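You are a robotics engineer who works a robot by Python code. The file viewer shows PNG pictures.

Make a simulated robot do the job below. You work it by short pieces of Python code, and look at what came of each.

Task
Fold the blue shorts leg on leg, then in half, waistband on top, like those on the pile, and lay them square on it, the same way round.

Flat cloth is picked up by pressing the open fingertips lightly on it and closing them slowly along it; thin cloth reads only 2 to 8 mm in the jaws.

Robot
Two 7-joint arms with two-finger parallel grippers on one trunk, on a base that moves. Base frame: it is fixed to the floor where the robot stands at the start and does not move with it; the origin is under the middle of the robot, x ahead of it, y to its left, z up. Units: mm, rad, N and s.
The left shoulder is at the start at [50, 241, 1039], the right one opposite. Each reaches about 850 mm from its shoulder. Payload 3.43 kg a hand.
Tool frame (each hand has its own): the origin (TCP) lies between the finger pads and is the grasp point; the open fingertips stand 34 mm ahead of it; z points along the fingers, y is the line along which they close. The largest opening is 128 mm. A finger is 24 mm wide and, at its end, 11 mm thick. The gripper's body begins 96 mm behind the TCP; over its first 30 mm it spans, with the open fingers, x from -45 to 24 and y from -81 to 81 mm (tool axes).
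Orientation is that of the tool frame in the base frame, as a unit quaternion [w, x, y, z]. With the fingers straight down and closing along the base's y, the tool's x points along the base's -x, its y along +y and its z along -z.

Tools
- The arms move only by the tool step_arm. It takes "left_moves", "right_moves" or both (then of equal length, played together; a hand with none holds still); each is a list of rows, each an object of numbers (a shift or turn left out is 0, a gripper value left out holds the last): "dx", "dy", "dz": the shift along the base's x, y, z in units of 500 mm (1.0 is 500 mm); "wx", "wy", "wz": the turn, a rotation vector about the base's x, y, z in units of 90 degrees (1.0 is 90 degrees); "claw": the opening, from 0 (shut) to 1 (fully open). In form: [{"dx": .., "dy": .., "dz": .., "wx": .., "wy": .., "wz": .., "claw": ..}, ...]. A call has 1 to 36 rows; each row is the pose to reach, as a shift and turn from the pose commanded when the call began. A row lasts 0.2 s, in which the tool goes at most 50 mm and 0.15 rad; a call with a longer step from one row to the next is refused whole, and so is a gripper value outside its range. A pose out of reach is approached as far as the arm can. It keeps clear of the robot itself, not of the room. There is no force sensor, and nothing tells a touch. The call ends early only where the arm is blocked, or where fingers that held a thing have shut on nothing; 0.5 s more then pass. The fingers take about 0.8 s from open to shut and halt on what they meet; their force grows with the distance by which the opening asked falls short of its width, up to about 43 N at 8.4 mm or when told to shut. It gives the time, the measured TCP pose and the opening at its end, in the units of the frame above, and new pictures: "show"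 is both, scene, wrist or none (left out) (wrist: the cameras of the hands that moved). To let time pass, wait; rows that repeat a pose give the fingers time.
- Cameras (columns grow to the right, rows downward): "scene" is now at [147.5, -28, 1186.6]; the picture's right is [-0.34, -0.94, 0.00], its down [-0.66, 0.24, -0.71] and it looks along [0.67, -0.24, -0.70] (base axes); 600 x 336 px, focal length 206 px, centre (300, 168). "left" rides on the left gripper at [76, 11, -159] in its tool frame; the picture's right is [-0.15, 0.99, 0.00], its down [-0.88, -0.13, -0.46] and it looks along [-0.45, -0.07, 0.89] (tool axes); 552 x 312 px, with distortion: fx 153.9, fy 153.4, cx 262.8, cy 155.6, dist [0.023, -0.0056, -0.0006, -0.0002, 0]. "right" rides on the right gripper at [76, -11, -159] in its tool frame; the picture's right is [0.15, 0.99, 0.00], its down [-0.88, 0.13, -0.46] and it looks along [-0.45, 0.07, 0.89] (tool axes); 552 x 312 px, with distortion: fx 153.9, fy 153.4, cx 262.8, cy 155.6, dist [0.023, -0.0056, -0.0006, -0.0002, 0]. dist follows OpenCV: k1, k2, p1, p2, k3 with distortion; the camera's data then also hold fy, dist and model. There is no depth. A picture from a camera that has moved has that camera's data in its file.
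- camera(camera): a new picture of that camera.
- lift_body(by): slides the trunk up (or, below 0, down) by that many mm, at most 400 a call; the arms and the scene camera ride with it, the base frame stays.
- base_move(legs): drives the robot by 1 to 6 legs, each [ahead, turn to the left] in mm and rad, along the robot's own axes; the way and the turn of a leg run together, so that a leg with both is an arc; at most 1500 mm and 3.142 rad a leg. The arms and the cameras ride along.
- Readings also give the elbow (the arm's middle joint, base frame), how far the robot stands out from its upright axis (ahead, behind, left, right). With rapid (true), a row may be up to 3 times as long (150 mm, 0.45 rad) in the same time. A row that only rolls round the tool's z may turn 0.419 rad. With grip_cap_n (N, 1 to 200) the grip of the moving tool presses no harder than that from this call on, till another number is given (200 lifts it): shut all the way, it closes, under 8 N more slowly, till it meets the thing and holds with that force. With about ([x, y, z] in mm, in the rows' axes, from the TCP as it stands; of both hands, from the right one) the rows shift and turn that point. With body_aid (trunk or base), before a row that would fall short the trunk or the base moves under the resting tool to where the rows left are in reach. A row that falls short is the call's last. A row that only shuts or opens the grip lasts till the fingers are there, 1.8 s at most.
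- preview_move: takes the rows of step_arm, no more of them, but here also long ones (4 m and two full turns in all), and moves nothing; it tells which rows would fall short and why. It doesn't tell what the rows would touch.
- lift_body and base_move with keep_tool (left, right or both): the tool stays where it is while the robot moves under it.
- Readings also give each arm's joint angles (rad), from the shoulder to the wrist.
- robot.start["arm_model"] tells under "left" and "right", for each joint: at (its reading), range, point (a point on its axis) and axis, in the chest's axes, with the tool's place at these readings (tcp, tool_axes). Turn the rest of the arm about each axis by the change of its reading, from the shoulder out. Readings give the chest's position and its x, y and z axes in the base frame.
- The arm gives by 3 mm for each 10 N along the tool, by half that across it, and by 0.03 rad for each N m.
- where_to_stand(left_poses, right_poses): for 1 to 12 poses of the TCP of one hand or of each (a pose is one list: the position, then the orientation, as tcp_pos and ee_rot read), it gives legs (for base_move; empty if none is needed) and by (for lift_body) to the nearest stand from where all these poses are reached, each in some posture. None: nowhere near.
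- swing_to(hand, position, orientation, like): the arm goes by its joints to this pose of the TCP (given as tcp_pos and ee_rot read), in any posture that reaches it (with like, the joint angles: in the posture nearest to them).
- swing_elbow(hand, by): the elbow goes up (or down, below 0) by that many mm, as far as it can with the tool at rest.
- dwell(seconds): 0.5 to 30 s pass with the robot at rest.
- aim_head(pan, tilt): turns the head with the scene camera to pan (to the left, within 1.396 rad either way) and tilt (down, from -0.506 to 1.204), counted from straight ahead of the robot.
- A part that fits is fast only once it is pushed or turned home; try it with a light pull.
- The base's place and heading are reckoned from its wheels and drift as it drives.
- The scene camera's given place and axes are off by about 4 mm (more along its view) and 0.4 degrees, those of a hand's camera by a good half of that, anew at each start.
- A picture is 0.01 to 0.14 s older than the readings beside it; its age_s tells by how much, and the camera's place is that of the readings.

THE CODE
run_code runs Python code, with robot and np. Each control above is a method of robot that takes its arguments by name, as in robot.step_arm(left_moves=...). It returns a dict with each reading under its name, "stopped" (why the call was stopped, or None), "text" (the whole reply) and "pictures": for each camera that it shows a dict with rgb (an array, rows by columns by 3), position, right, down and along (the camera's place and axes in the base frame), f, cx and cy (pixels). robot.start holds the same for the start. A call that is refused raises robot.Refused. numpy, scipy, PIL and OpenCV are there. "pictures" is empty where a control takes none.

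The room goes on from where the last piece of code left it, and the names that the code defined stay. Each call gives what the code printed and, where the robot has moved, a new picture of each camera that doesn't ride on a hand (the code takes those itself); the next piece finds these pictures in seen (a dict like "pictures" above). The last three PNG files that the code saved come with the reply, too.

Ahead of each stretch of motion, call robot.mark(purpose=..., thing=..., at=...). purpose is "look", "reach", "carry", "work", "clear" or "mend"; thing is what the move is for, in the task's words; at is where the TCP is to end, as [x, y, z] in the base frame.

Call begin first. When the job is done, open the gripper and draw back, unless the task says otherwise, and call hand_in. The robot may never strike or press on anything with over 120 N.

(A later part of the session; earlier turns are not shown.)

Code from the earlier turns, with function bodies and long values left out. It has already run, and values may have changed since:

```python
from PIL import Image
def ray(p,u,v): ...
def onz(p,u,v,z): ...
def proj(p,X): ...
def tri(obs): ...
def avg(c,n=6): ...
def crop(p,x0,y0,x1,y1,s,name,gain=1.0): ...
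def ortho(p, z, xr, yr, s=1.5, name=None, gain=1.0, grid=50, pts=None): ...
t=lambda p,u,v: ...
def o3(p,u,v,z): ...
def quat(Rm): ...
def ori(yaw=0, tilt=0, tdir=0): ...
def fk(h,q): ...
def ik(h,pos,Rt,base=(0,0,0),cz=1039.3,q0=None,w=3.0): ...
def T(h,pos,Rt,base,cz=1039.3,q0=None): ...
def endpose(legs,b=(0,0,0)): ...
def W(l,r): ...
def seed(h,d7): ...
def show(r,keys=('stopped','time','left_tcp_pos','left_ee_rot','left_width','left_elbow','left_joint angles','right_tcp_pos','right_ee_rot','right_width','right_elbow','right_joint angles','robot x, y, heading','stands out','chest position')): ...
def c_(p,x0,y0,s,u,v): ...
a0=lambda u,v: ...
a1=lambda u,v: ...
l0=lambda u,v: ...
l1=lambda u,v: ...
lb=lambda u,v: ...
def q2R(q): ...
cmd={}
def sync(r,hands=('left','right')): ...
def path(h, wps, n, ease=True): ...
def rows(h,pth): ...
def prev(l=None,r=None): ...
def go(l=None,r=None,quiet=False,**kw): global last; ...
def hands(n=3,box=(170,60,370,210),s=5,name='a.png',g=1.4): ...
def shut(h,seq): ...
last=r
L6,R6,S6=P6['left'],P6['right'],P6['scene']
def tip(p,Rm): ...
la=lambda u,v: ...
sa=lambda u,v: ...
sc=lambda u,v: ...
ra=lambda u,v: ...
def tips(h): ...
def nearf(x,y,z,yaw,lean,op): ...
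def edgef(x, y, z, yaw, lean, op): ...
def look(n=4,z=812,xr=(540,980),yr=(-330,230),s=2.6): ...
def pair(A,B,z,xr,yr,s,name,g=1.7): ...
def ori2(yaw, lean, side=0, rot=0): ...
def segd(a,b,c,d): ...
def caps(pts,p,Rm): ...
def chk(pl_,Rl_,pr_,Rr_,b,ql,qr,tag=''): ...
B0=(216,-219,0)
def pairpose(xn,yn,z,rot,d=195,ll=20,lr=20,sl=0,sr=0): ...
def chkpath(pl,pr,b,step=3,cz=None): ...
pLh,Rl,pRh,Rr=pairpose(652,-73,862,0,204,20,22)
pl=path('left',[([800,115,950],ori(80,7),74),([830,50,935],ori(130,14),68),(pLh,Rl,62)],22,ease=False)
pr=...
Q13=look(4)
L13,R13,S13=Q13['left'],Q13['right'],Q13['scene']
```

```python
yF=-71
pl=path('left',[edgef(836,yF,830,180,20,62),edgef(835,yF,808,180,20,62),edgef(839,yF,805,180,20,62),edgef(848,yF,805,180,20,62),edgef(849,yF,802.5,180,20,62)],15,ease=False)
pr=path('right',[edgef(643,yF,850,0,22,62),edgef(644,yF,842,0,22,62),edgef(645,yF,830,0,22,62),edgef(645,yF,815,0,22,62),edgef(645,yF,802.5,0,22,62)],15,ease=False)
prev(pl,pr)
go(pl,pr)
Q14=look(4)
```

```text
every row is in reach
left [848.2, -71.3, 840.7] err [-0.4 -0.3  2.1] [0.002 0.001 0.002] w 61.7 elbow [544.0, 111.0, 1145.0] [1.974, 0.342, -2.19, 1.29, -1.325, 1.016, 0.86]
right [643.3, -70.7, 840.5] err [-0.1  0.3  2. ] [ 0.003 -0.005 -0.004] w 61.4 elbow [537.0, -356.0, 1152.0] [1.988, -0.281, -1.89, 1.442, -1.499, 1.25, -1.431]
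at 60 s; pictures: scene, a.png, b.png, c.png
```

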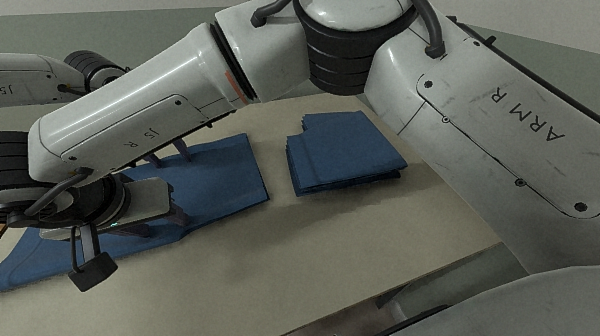

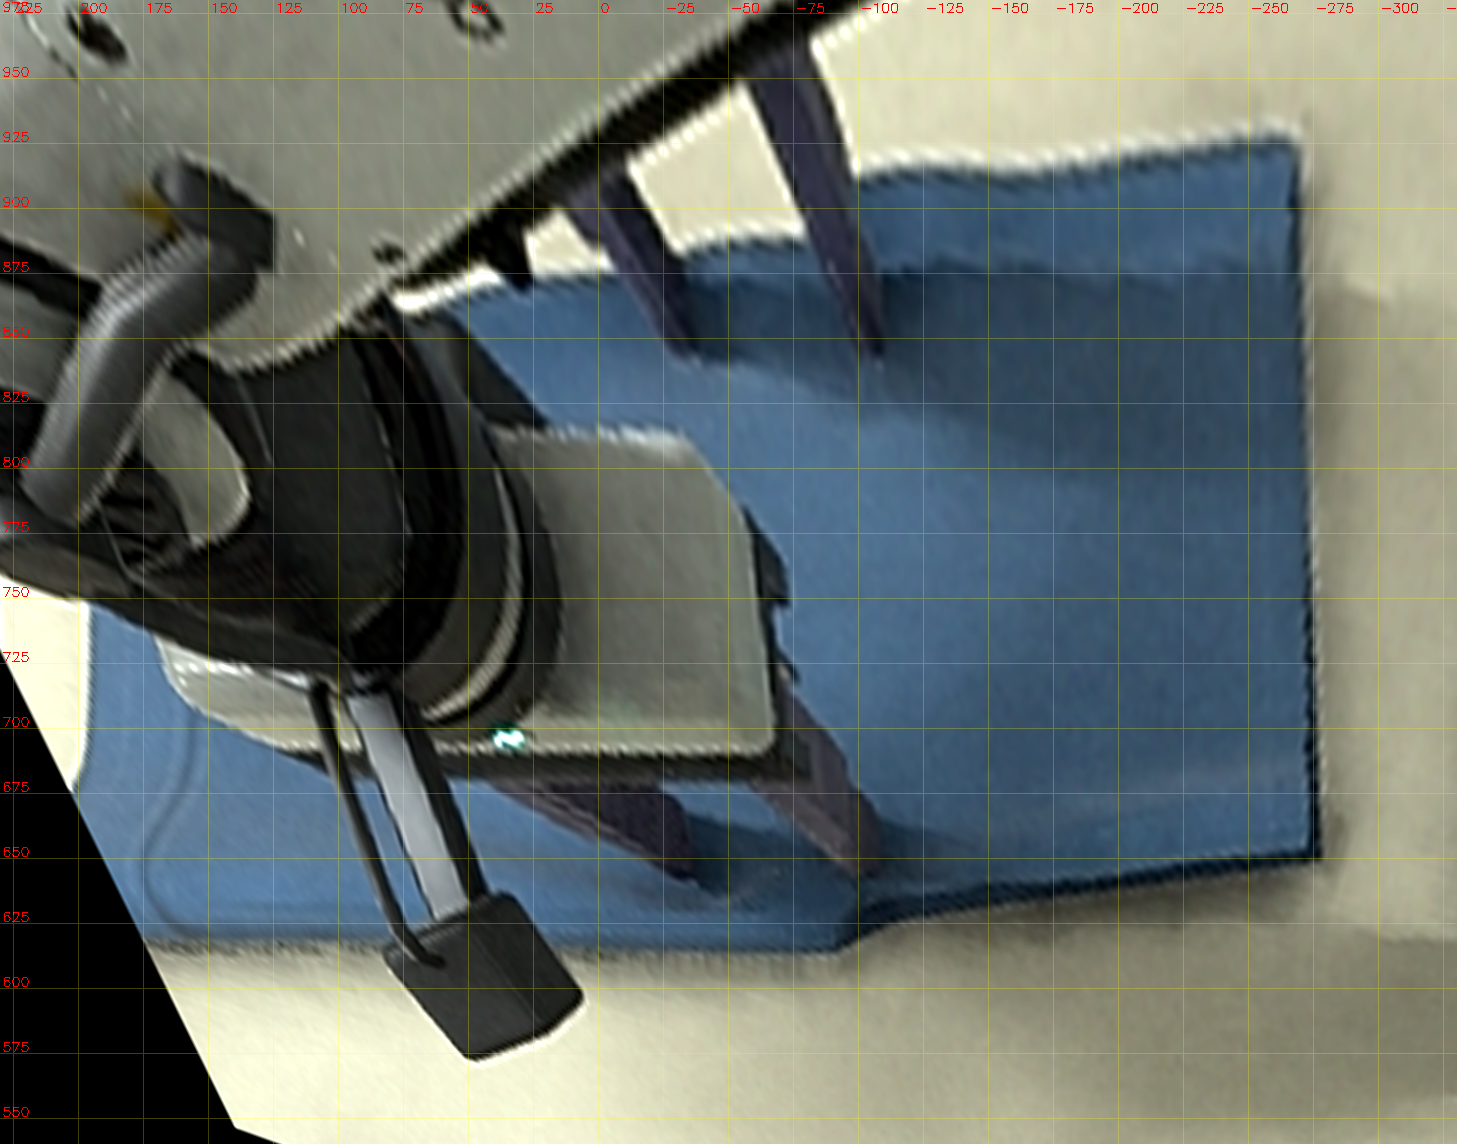

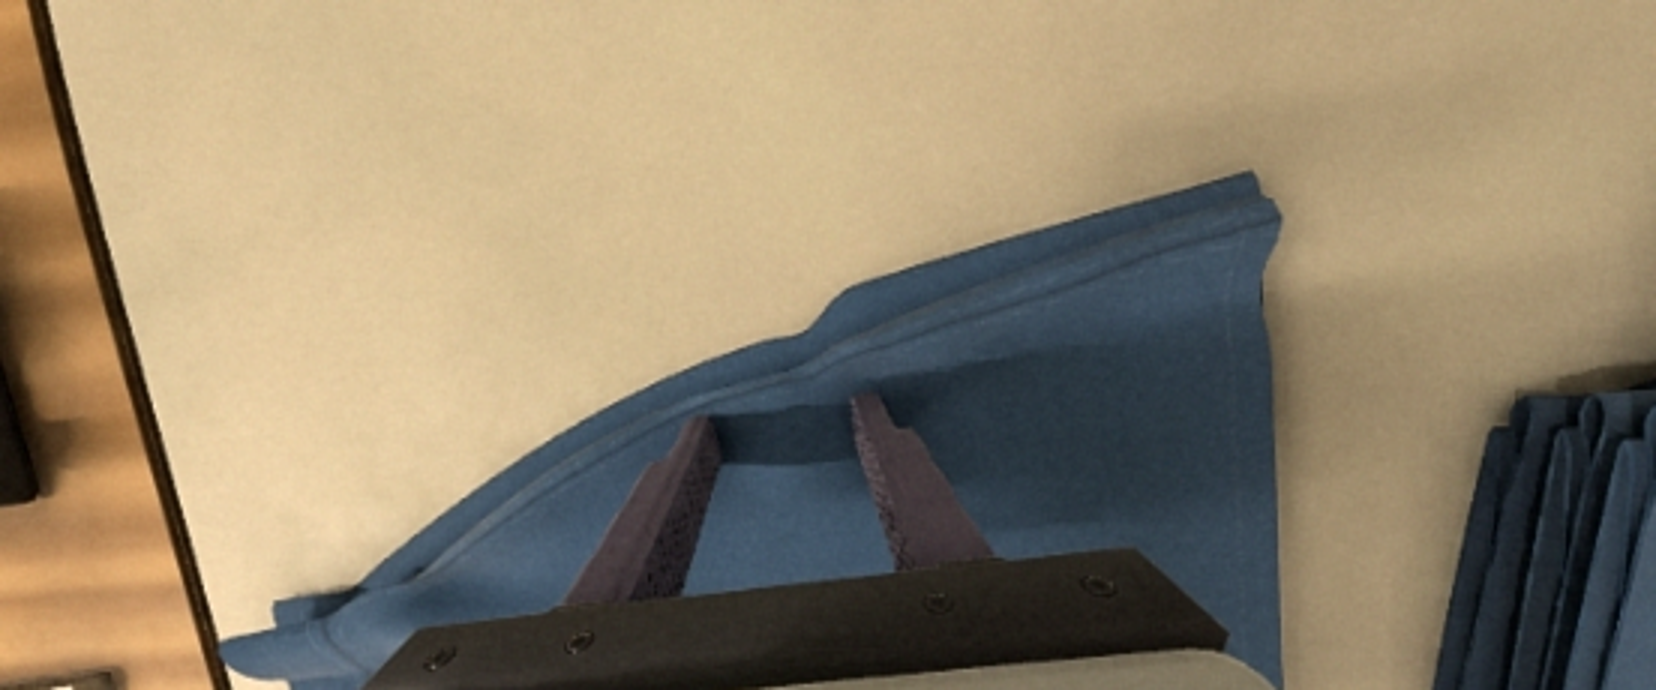

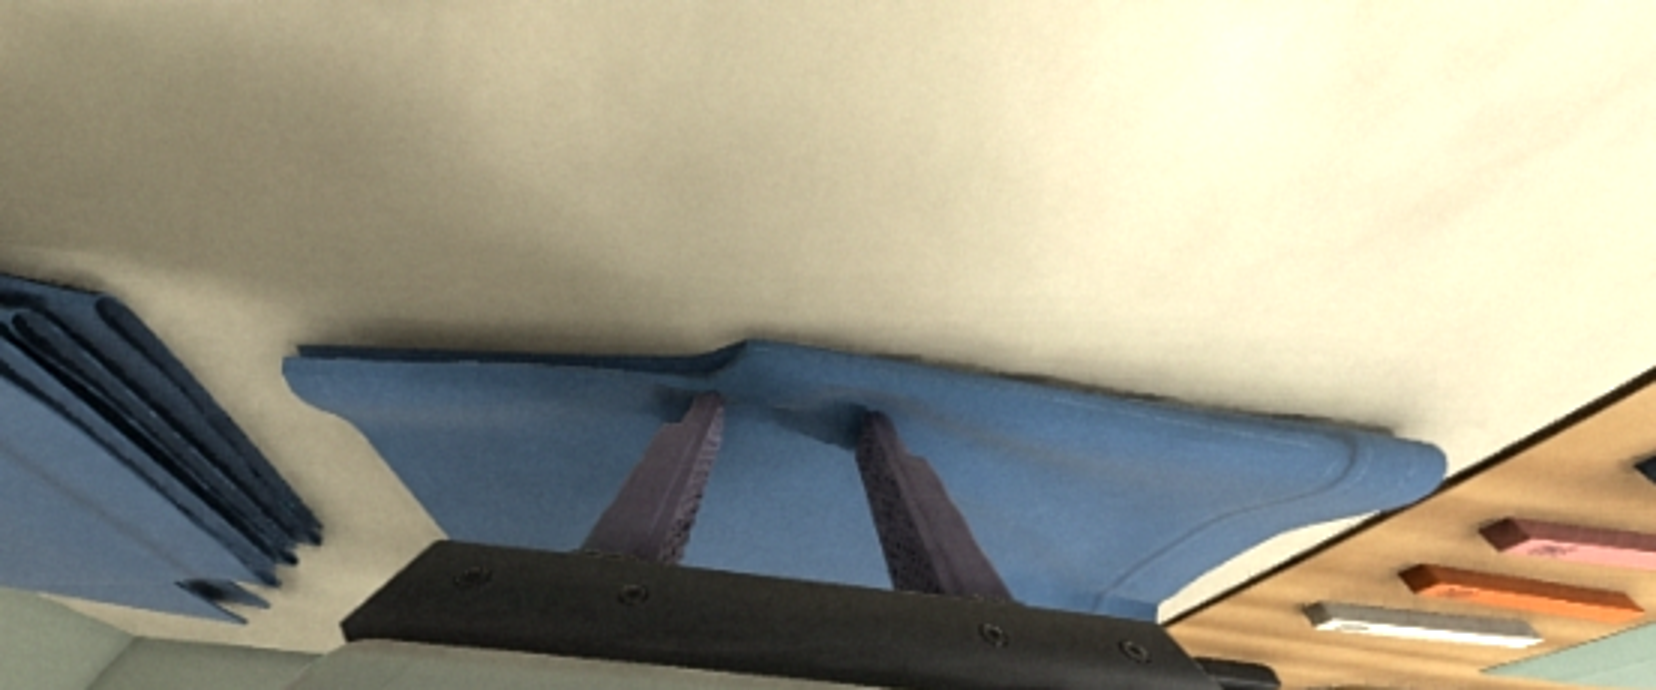

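```python
seq=[56,50,44,38]
go(shut('left',seq),shut('right',seq))
Q15={c:avg(c,4) for c in ['scene','left','right']}
def vpair(A,B,z,xr,yr,s,name,g=1.6):
    Image.fromarray(np.vstack([ortho(A,z,xr,yr,s,None,g,25),ortho(B,z,xr,yr,s,None,g,25)])).save(name)
vpair(Q14['left'],Q15['left'],806,(770,960),(-320,230),2.8,'a.png')
vpair(Q14['right'],Q15['right'],806,(580,770),(-320,230),2.8,'b.png')
```

```text
left [848.9, -71.7, 840.5] err [ 0.3 -0.7  1.9] [-0.    -0.005  0.   ] w 37.5 elbow [544.0, 111.0, 1145.0] [1.974, 0.344, -2.192, 1.295, -1.332, 1.009, 0.866]
right [643.3, -70.7, 840.3] err [-0.1  0.3  1.8] [ 0.003 -0.007 -0.004] w 37.2 elbow [537.0, -356.0, 1152.0] [1.988, -0.281, -1.89, 1.442, -1.499, 1.25, -1.431]
at 62 s; pictures: scene, a.png, b.png
```

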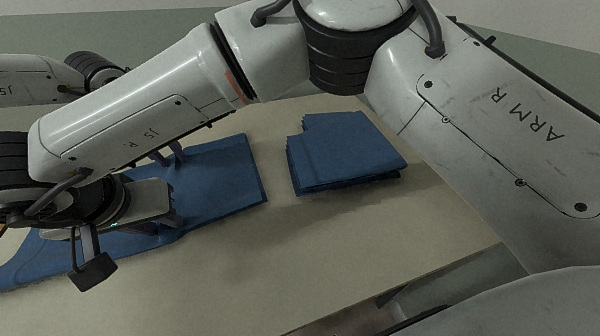

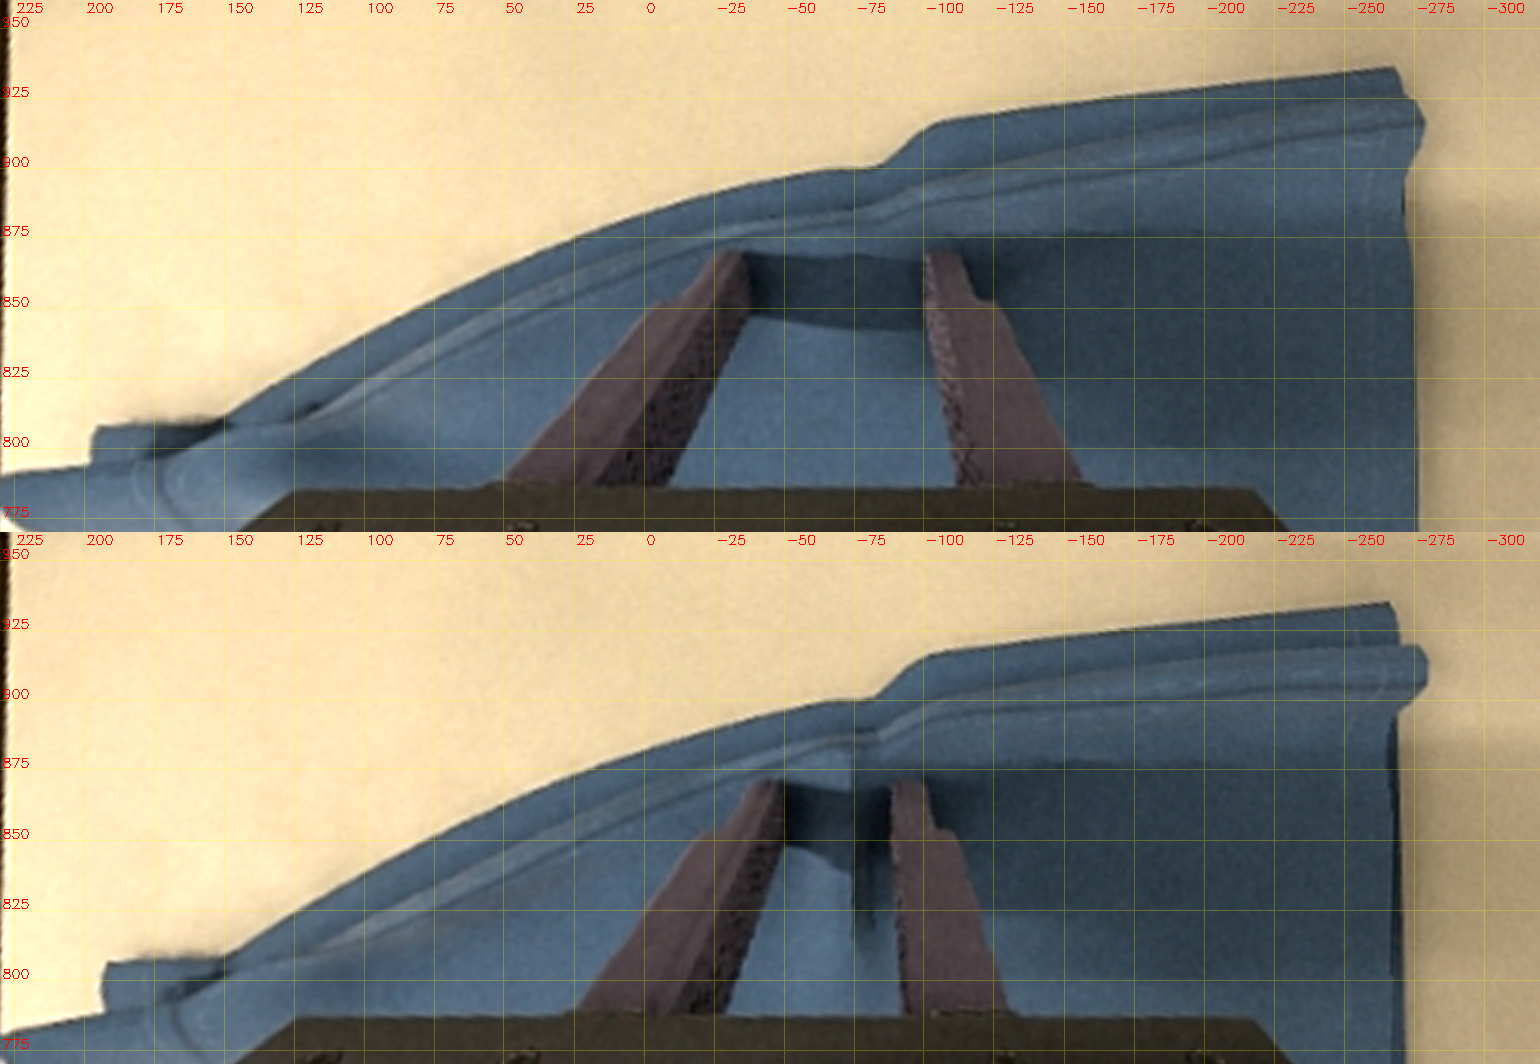

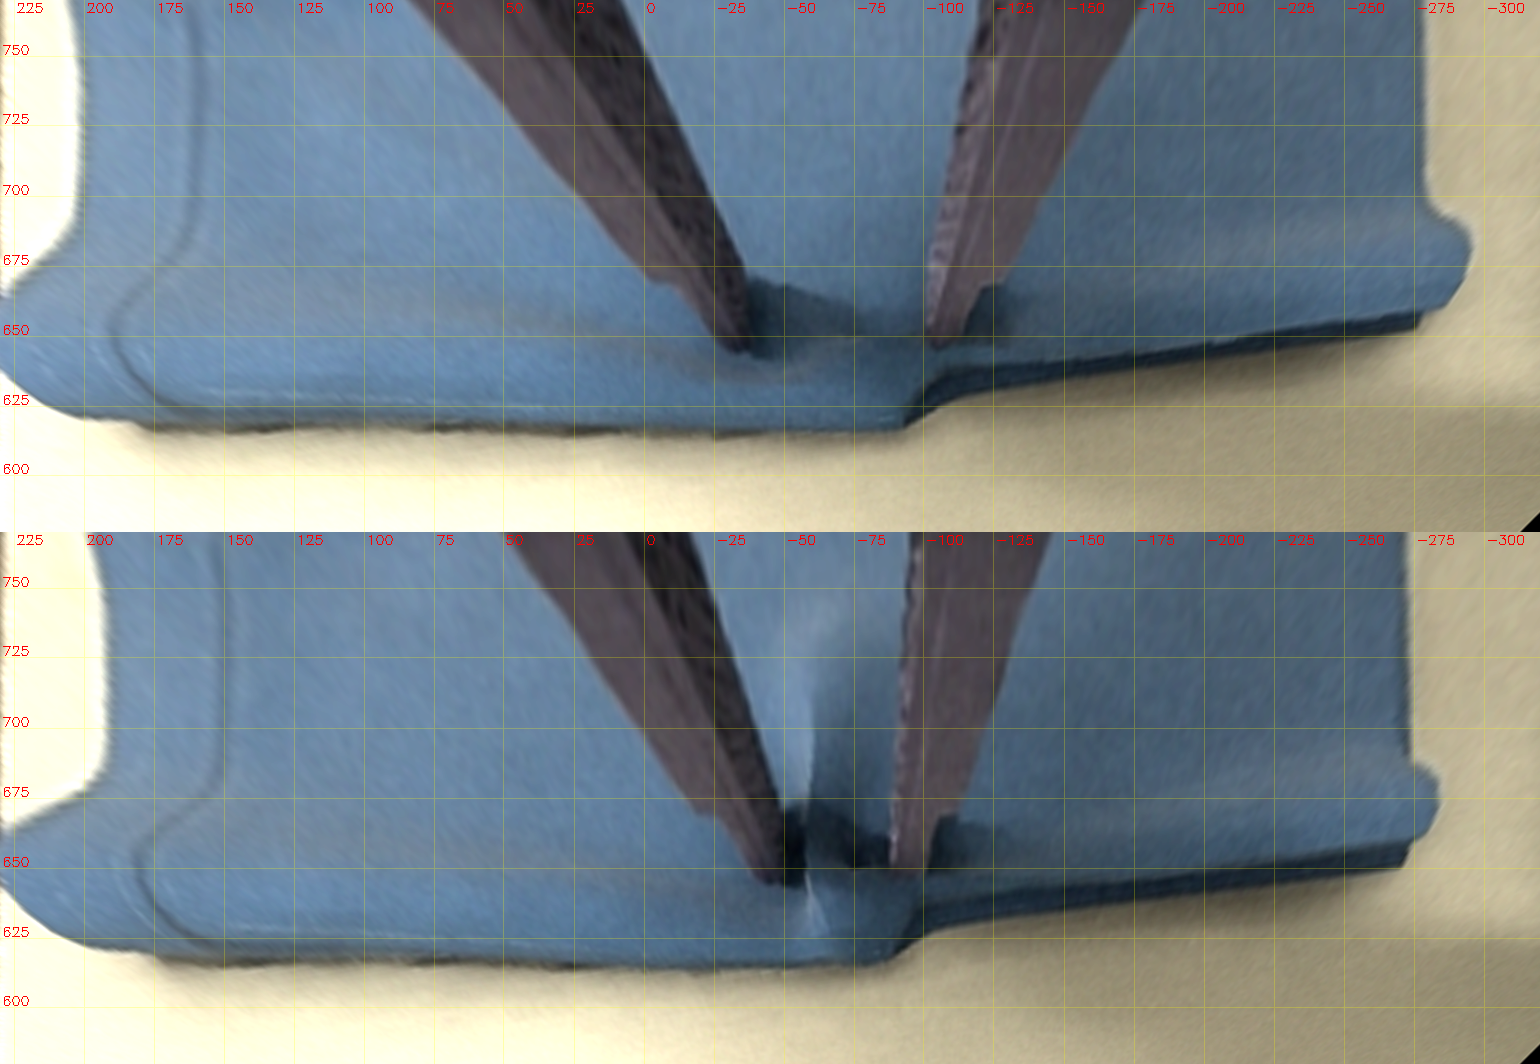

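```python
def press_shut(h,dz,seq):
    p=cmd[h][0]+np.array([0,0,dz]); return [(p,cmd[h][1],c) for c in seq]
seq=[38,33,28,23,18]
go(press_shut('left',-2.5,seq),press_shut('right',-2.5,seq))
Q16={c:avg(c,4) for c in ['scene','left','right']}
vpair(Q15['left'],Q16['left'],806,(770,960),(-320,230),2.8,'a.png')
vpair(Q15['right'],Q16['right'],806,(580,770),(-320,230),2.8,'b.png')
crop(Q16['scene'],120,120,290,260,8,'c.png',1.8)
```

```text
left [849.1, -71.8, 840.1] err [ 0.5 -0.8  4. ] [ 0.    -0.007 -0.002] w 18.0 elbow [544.0, 111.0, 1145.0] [1.972, 0.342, -2.19, 1.293, -1.333, 1.007, 0.864]
right [643.5, -70.6, 840.0] err [0.1 0.4 4. ] [ 0.005 -0.008 -0.003] w 18.0 elbow [537.0, -356.0, 1151.0] [1.986, -0.281, -1.892, 1.442, -1.503, 1.246, -1.428]
at 64 s; pictures: scene, a.png, b.png, c.png
```

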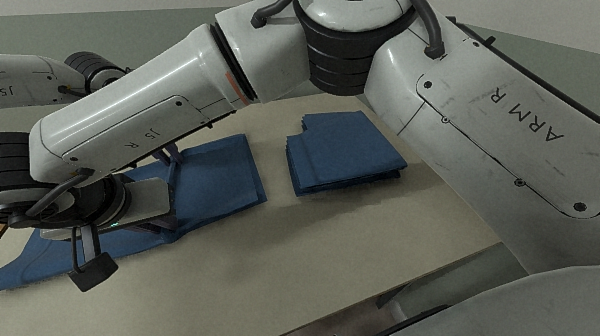

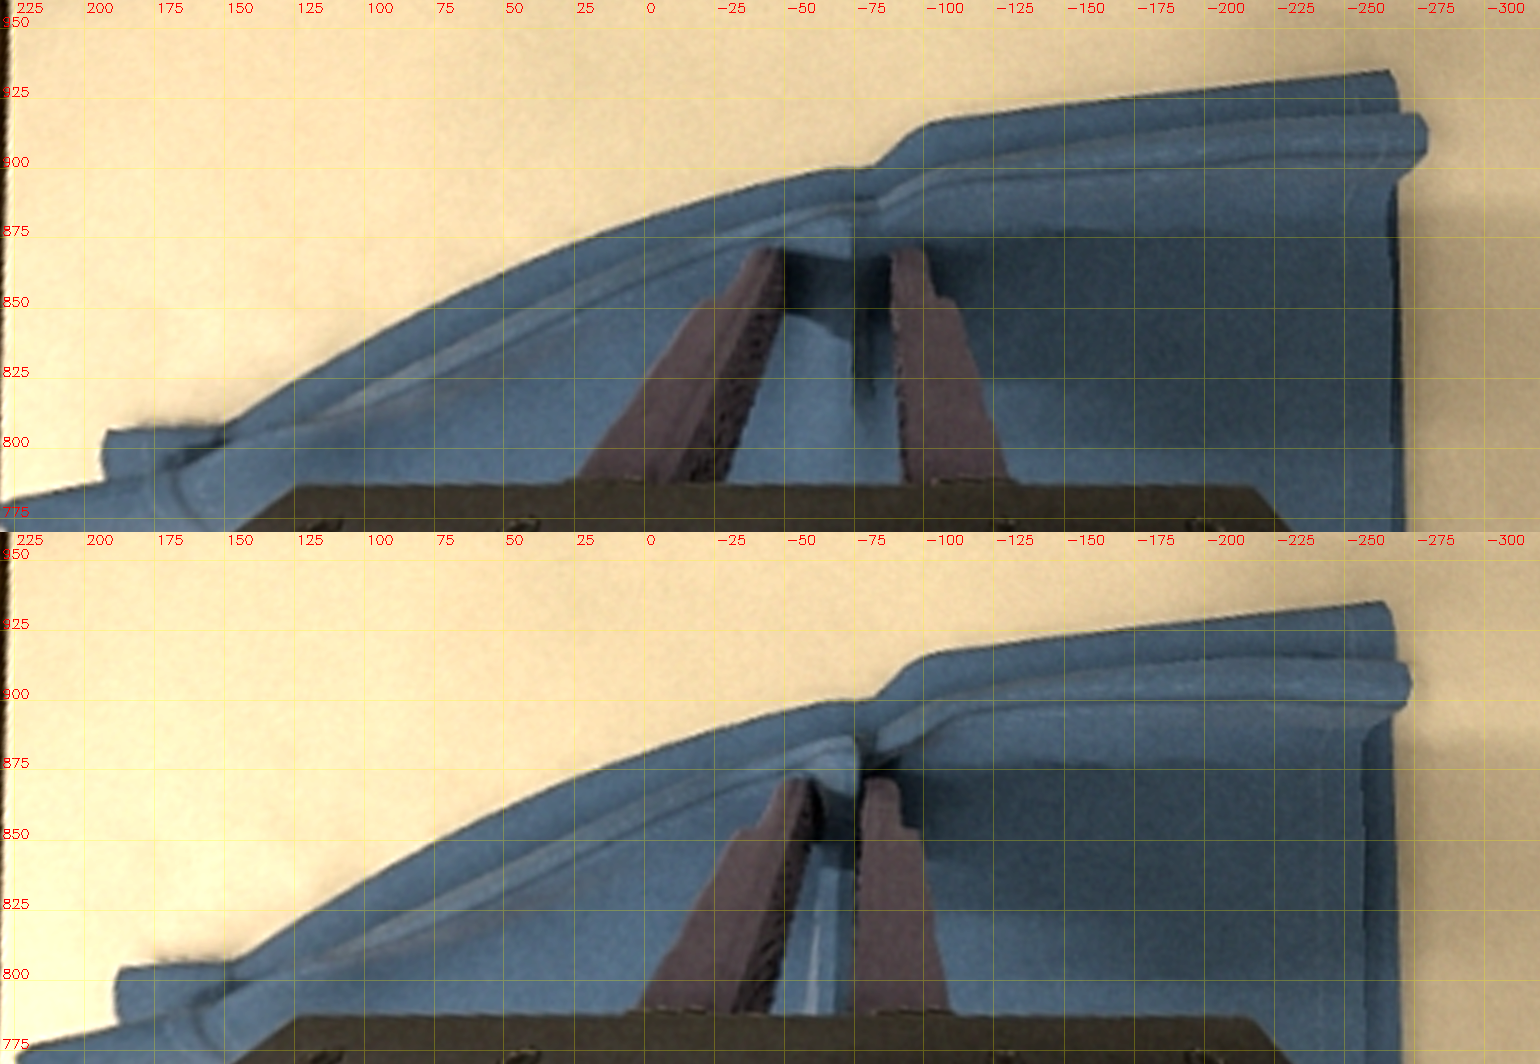

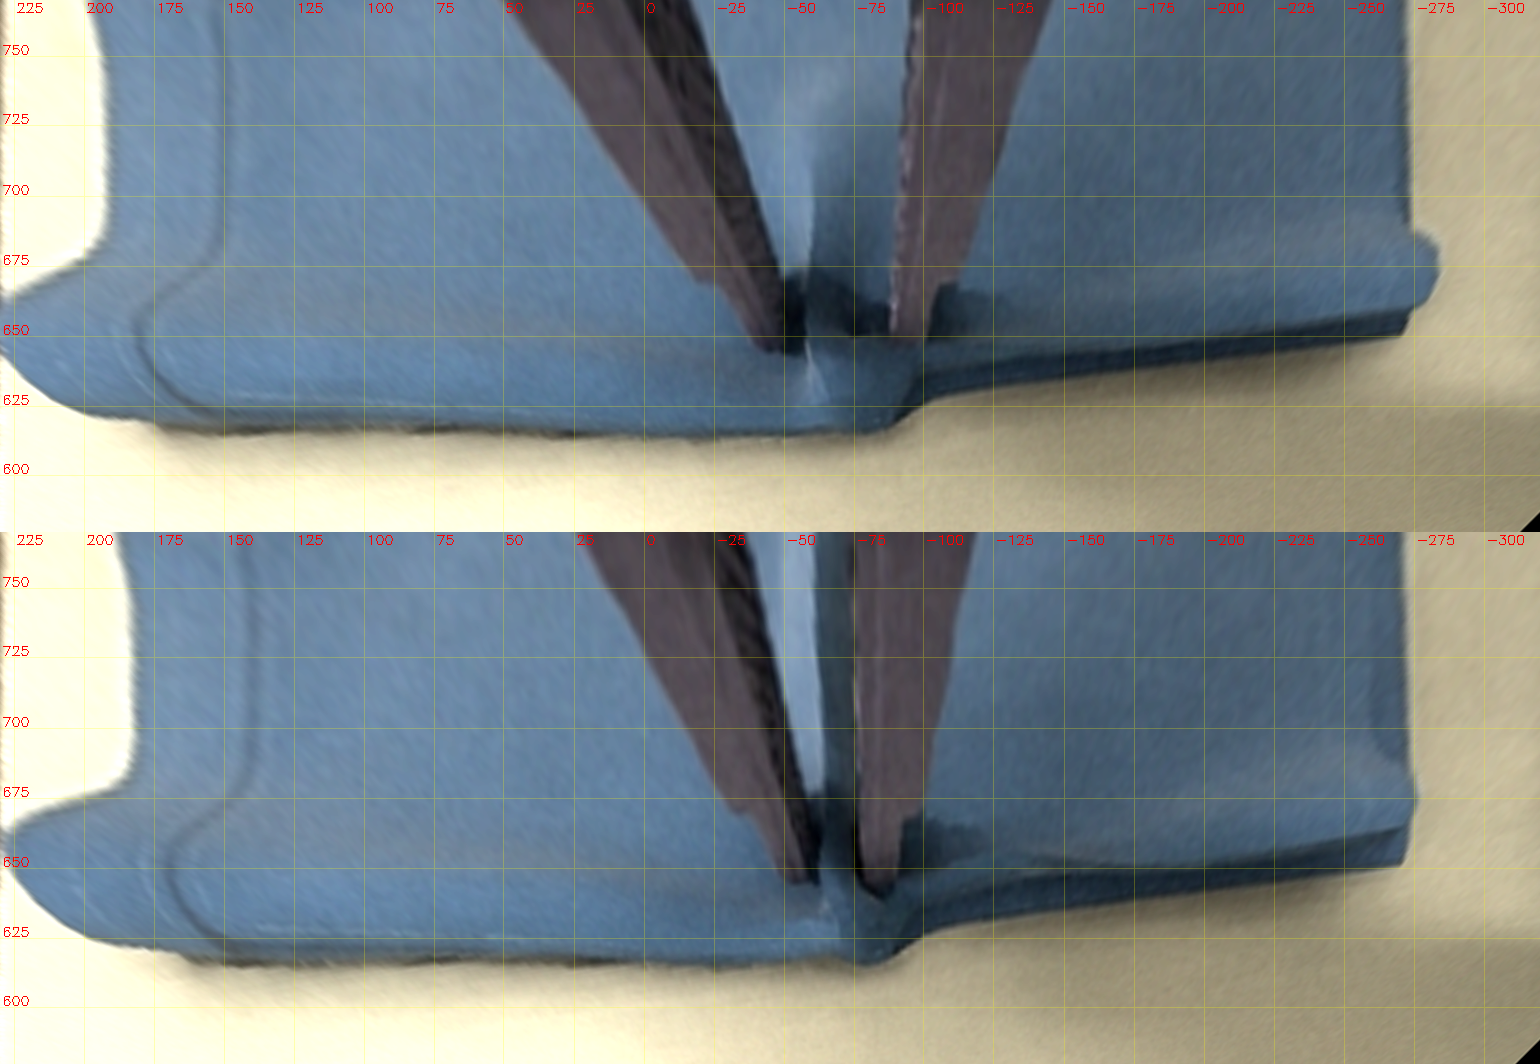

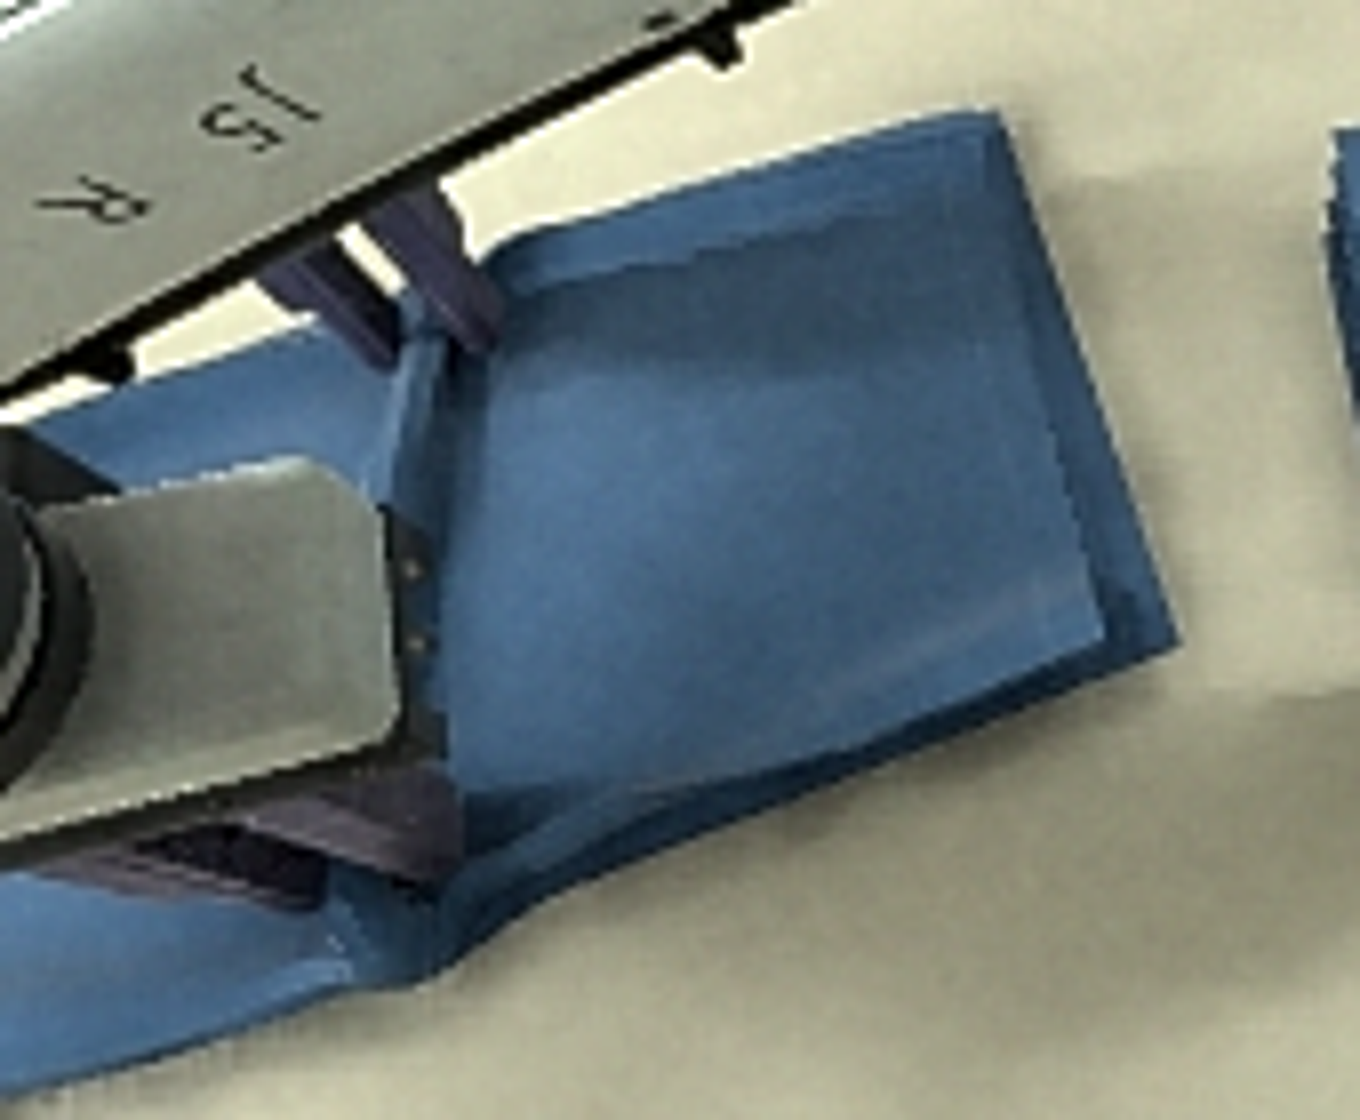

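```python
robot.mark(purpose='mend',thing='blue shorts: grip anew at the edges so that the lower leg is held',at=[625,-71,840])
seq=[26,34,42,50,58,64]
go(press_shut('left',3,seq),press_shut('right',3,seq))
Q17={c:avg(c,4) for c in ['scene','left','right']}
vpair(Q14['left'],Q17['left'],806,(770,960),(-320,230),2.8,'a.png')
vpair(Q14['right'],Q17['right'],806,(580,770),(-320,230),2.8,'b.png')
crop(Q17['scene'],120,120,290,260,8,'c.png',1.8)
```

```text
left [848.5, -71.5, 840.8] err [-0.1 -0.5  1.7] [ 0.002 -0.003 -0.002] w 64.2 elbow [544.0, 111.0, 1145.0] [1.976, 0.344, -2.19, 1.297, -1.333, 1.011, 0.866]
right [643.5, -71.0, 840.5] err [0.1 0.  1.5] [ 0.003 -0.003 -0.004] w 63.2 elbow [537.0, -357.0, 1152.0] [1.986, -0.279, -1.888, 1.442, -1.497, 1.251, -1.433]
at 66 s; pictures: scene, a.png, b.png, c.png
```

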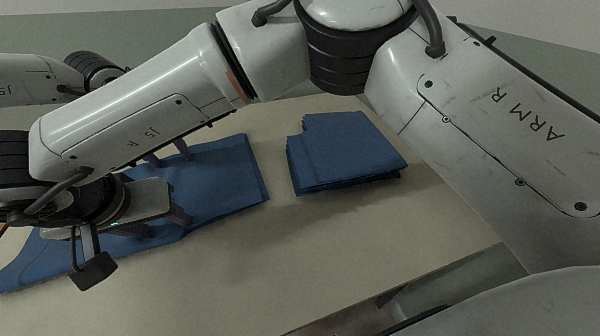

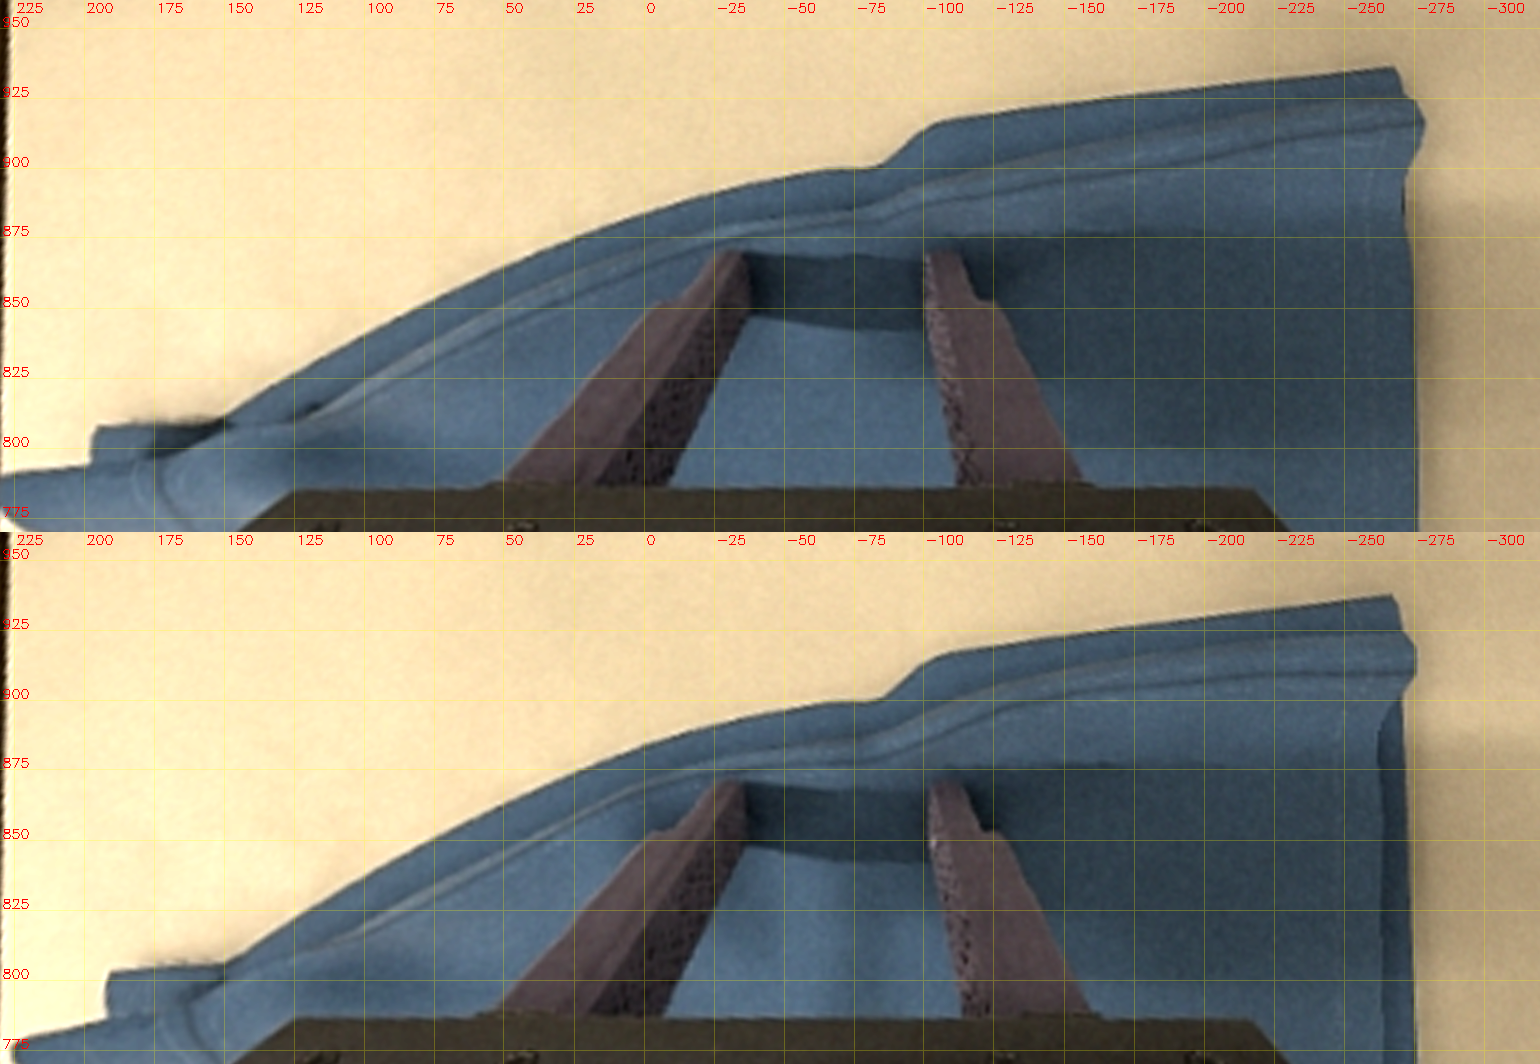

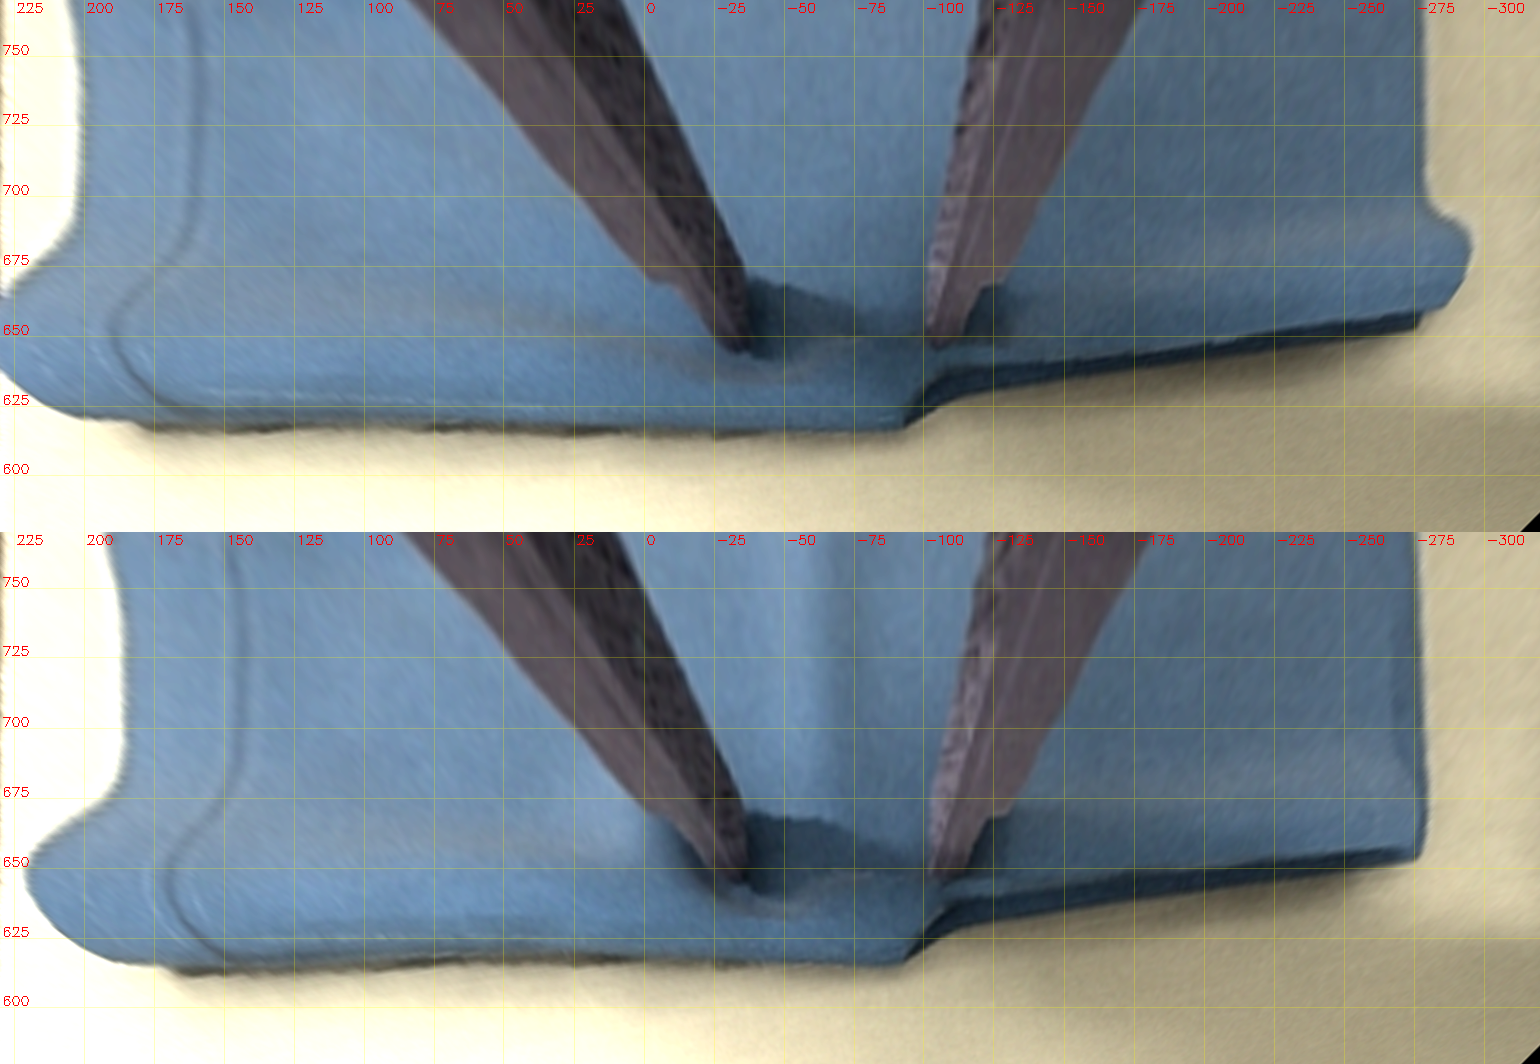

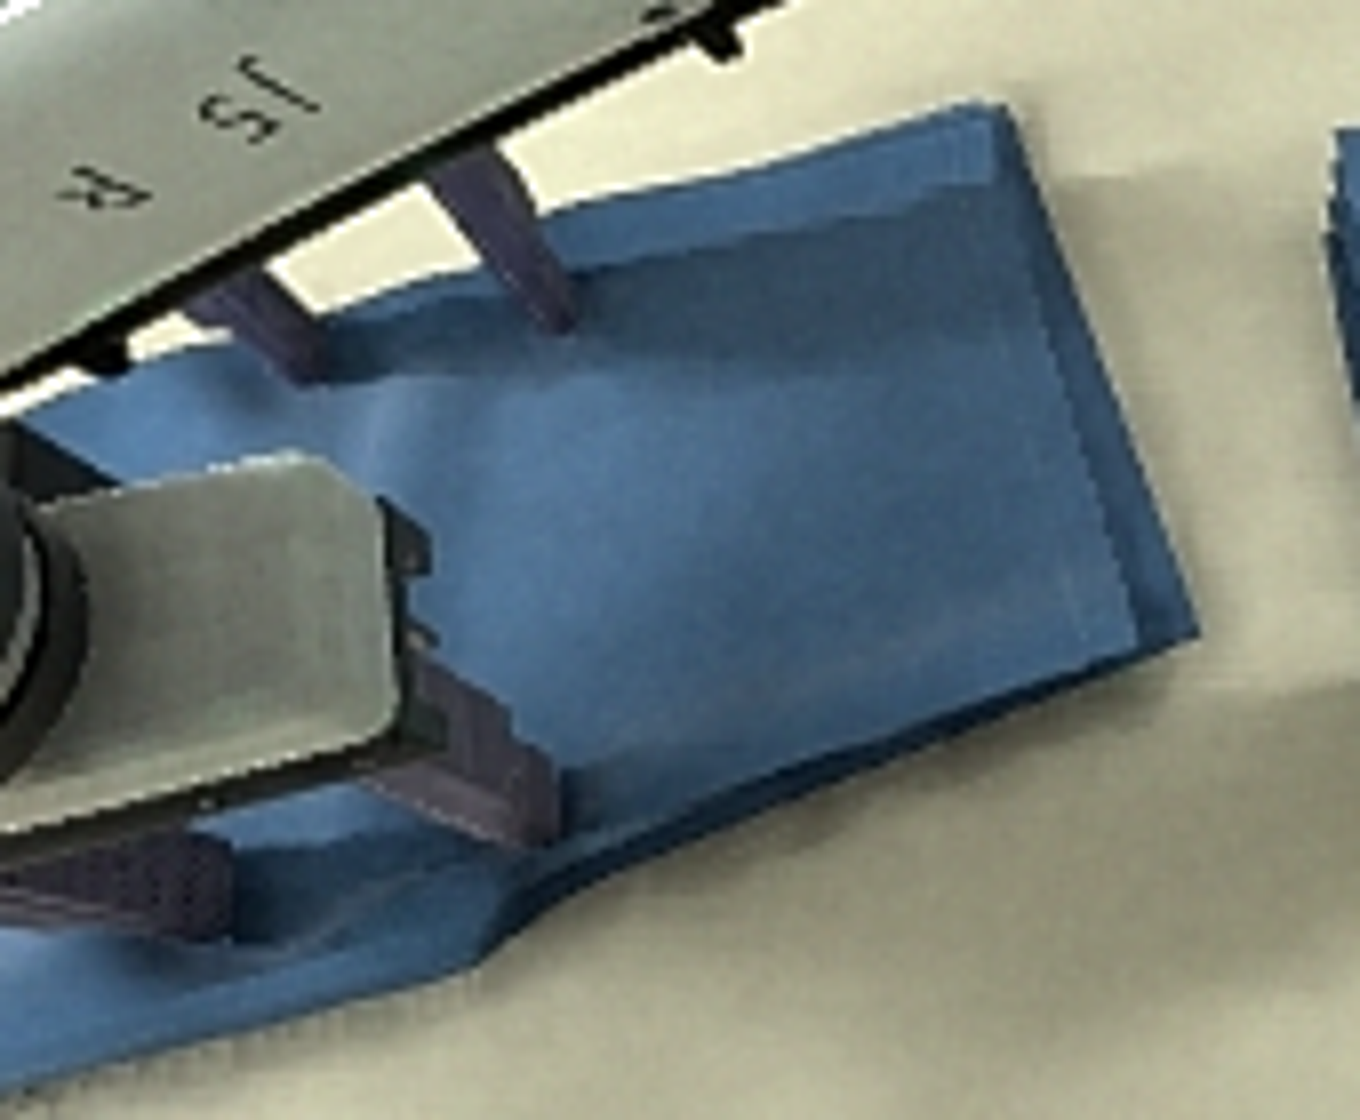

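```python
def edge2(x,y,z,yaw,lean,rot,op):
    Rm=ori2(yaw,lean,0,rot); xv=Rm[:,0]*np.sign(Rm[0,0])
    return (np.array([x,y,z])+xv*12-34*Rm[:,2],Rm,op)
pl=path('left',[edge2(851,-71,826,180,20,2,62),edge2(885,-73,836,180,22,8,58),edge2(896,-73,820,180,22,11,56),edge2(891,-73,809,180,22,11,56),edge2(888,-73,800.5,180,22,11,56)],14,ease=False)
pr=path('right',[edge2(644,-71,828,0,22,2,62),edge2(630,-71,840,0,24,7,58),edge2(624,-71,828,0,24,10,56),edge2(625,-71,813,0,24,10,56),edge2(625,-71,802,0,24,10,56)],14,ease=False)
prev(pl,pr)
go(pl,pr)
Q18={c:avg(c,4) for c in ['scene','left','right']}
crop(Q18['left'],170,70,370,190,8,'a.png',1.6);crop(Q18['right'],170,80,370,200,8,'b.png',1.6)
crop(Q18['scene'],100,120,290,270,8,'c.png',1.8)
```

```text
every row is in reach
left [887.0, -73.6, 838.2] err [ 0.6 -0.3  1.7] [-0.003 -0.002  0.001] w 56.1 elbow [559.0, 74.0, 1129.0] [1.906, 0.22, -2.194, 1.063, -1.328, 1.052, 0.977]
right [622.5, -71.9, 838.7] err [ 0.3 -0.4  0.8] [-0.001 -0.002  0.003] w 56.4 elbow [539.0, -370.0, 1159.0] [2.005, -0.232, -1.878, 1.595, -1.576, 1.19, -1.473]
at 69 s; pictures: scene, a.png, b.png, c.png
```

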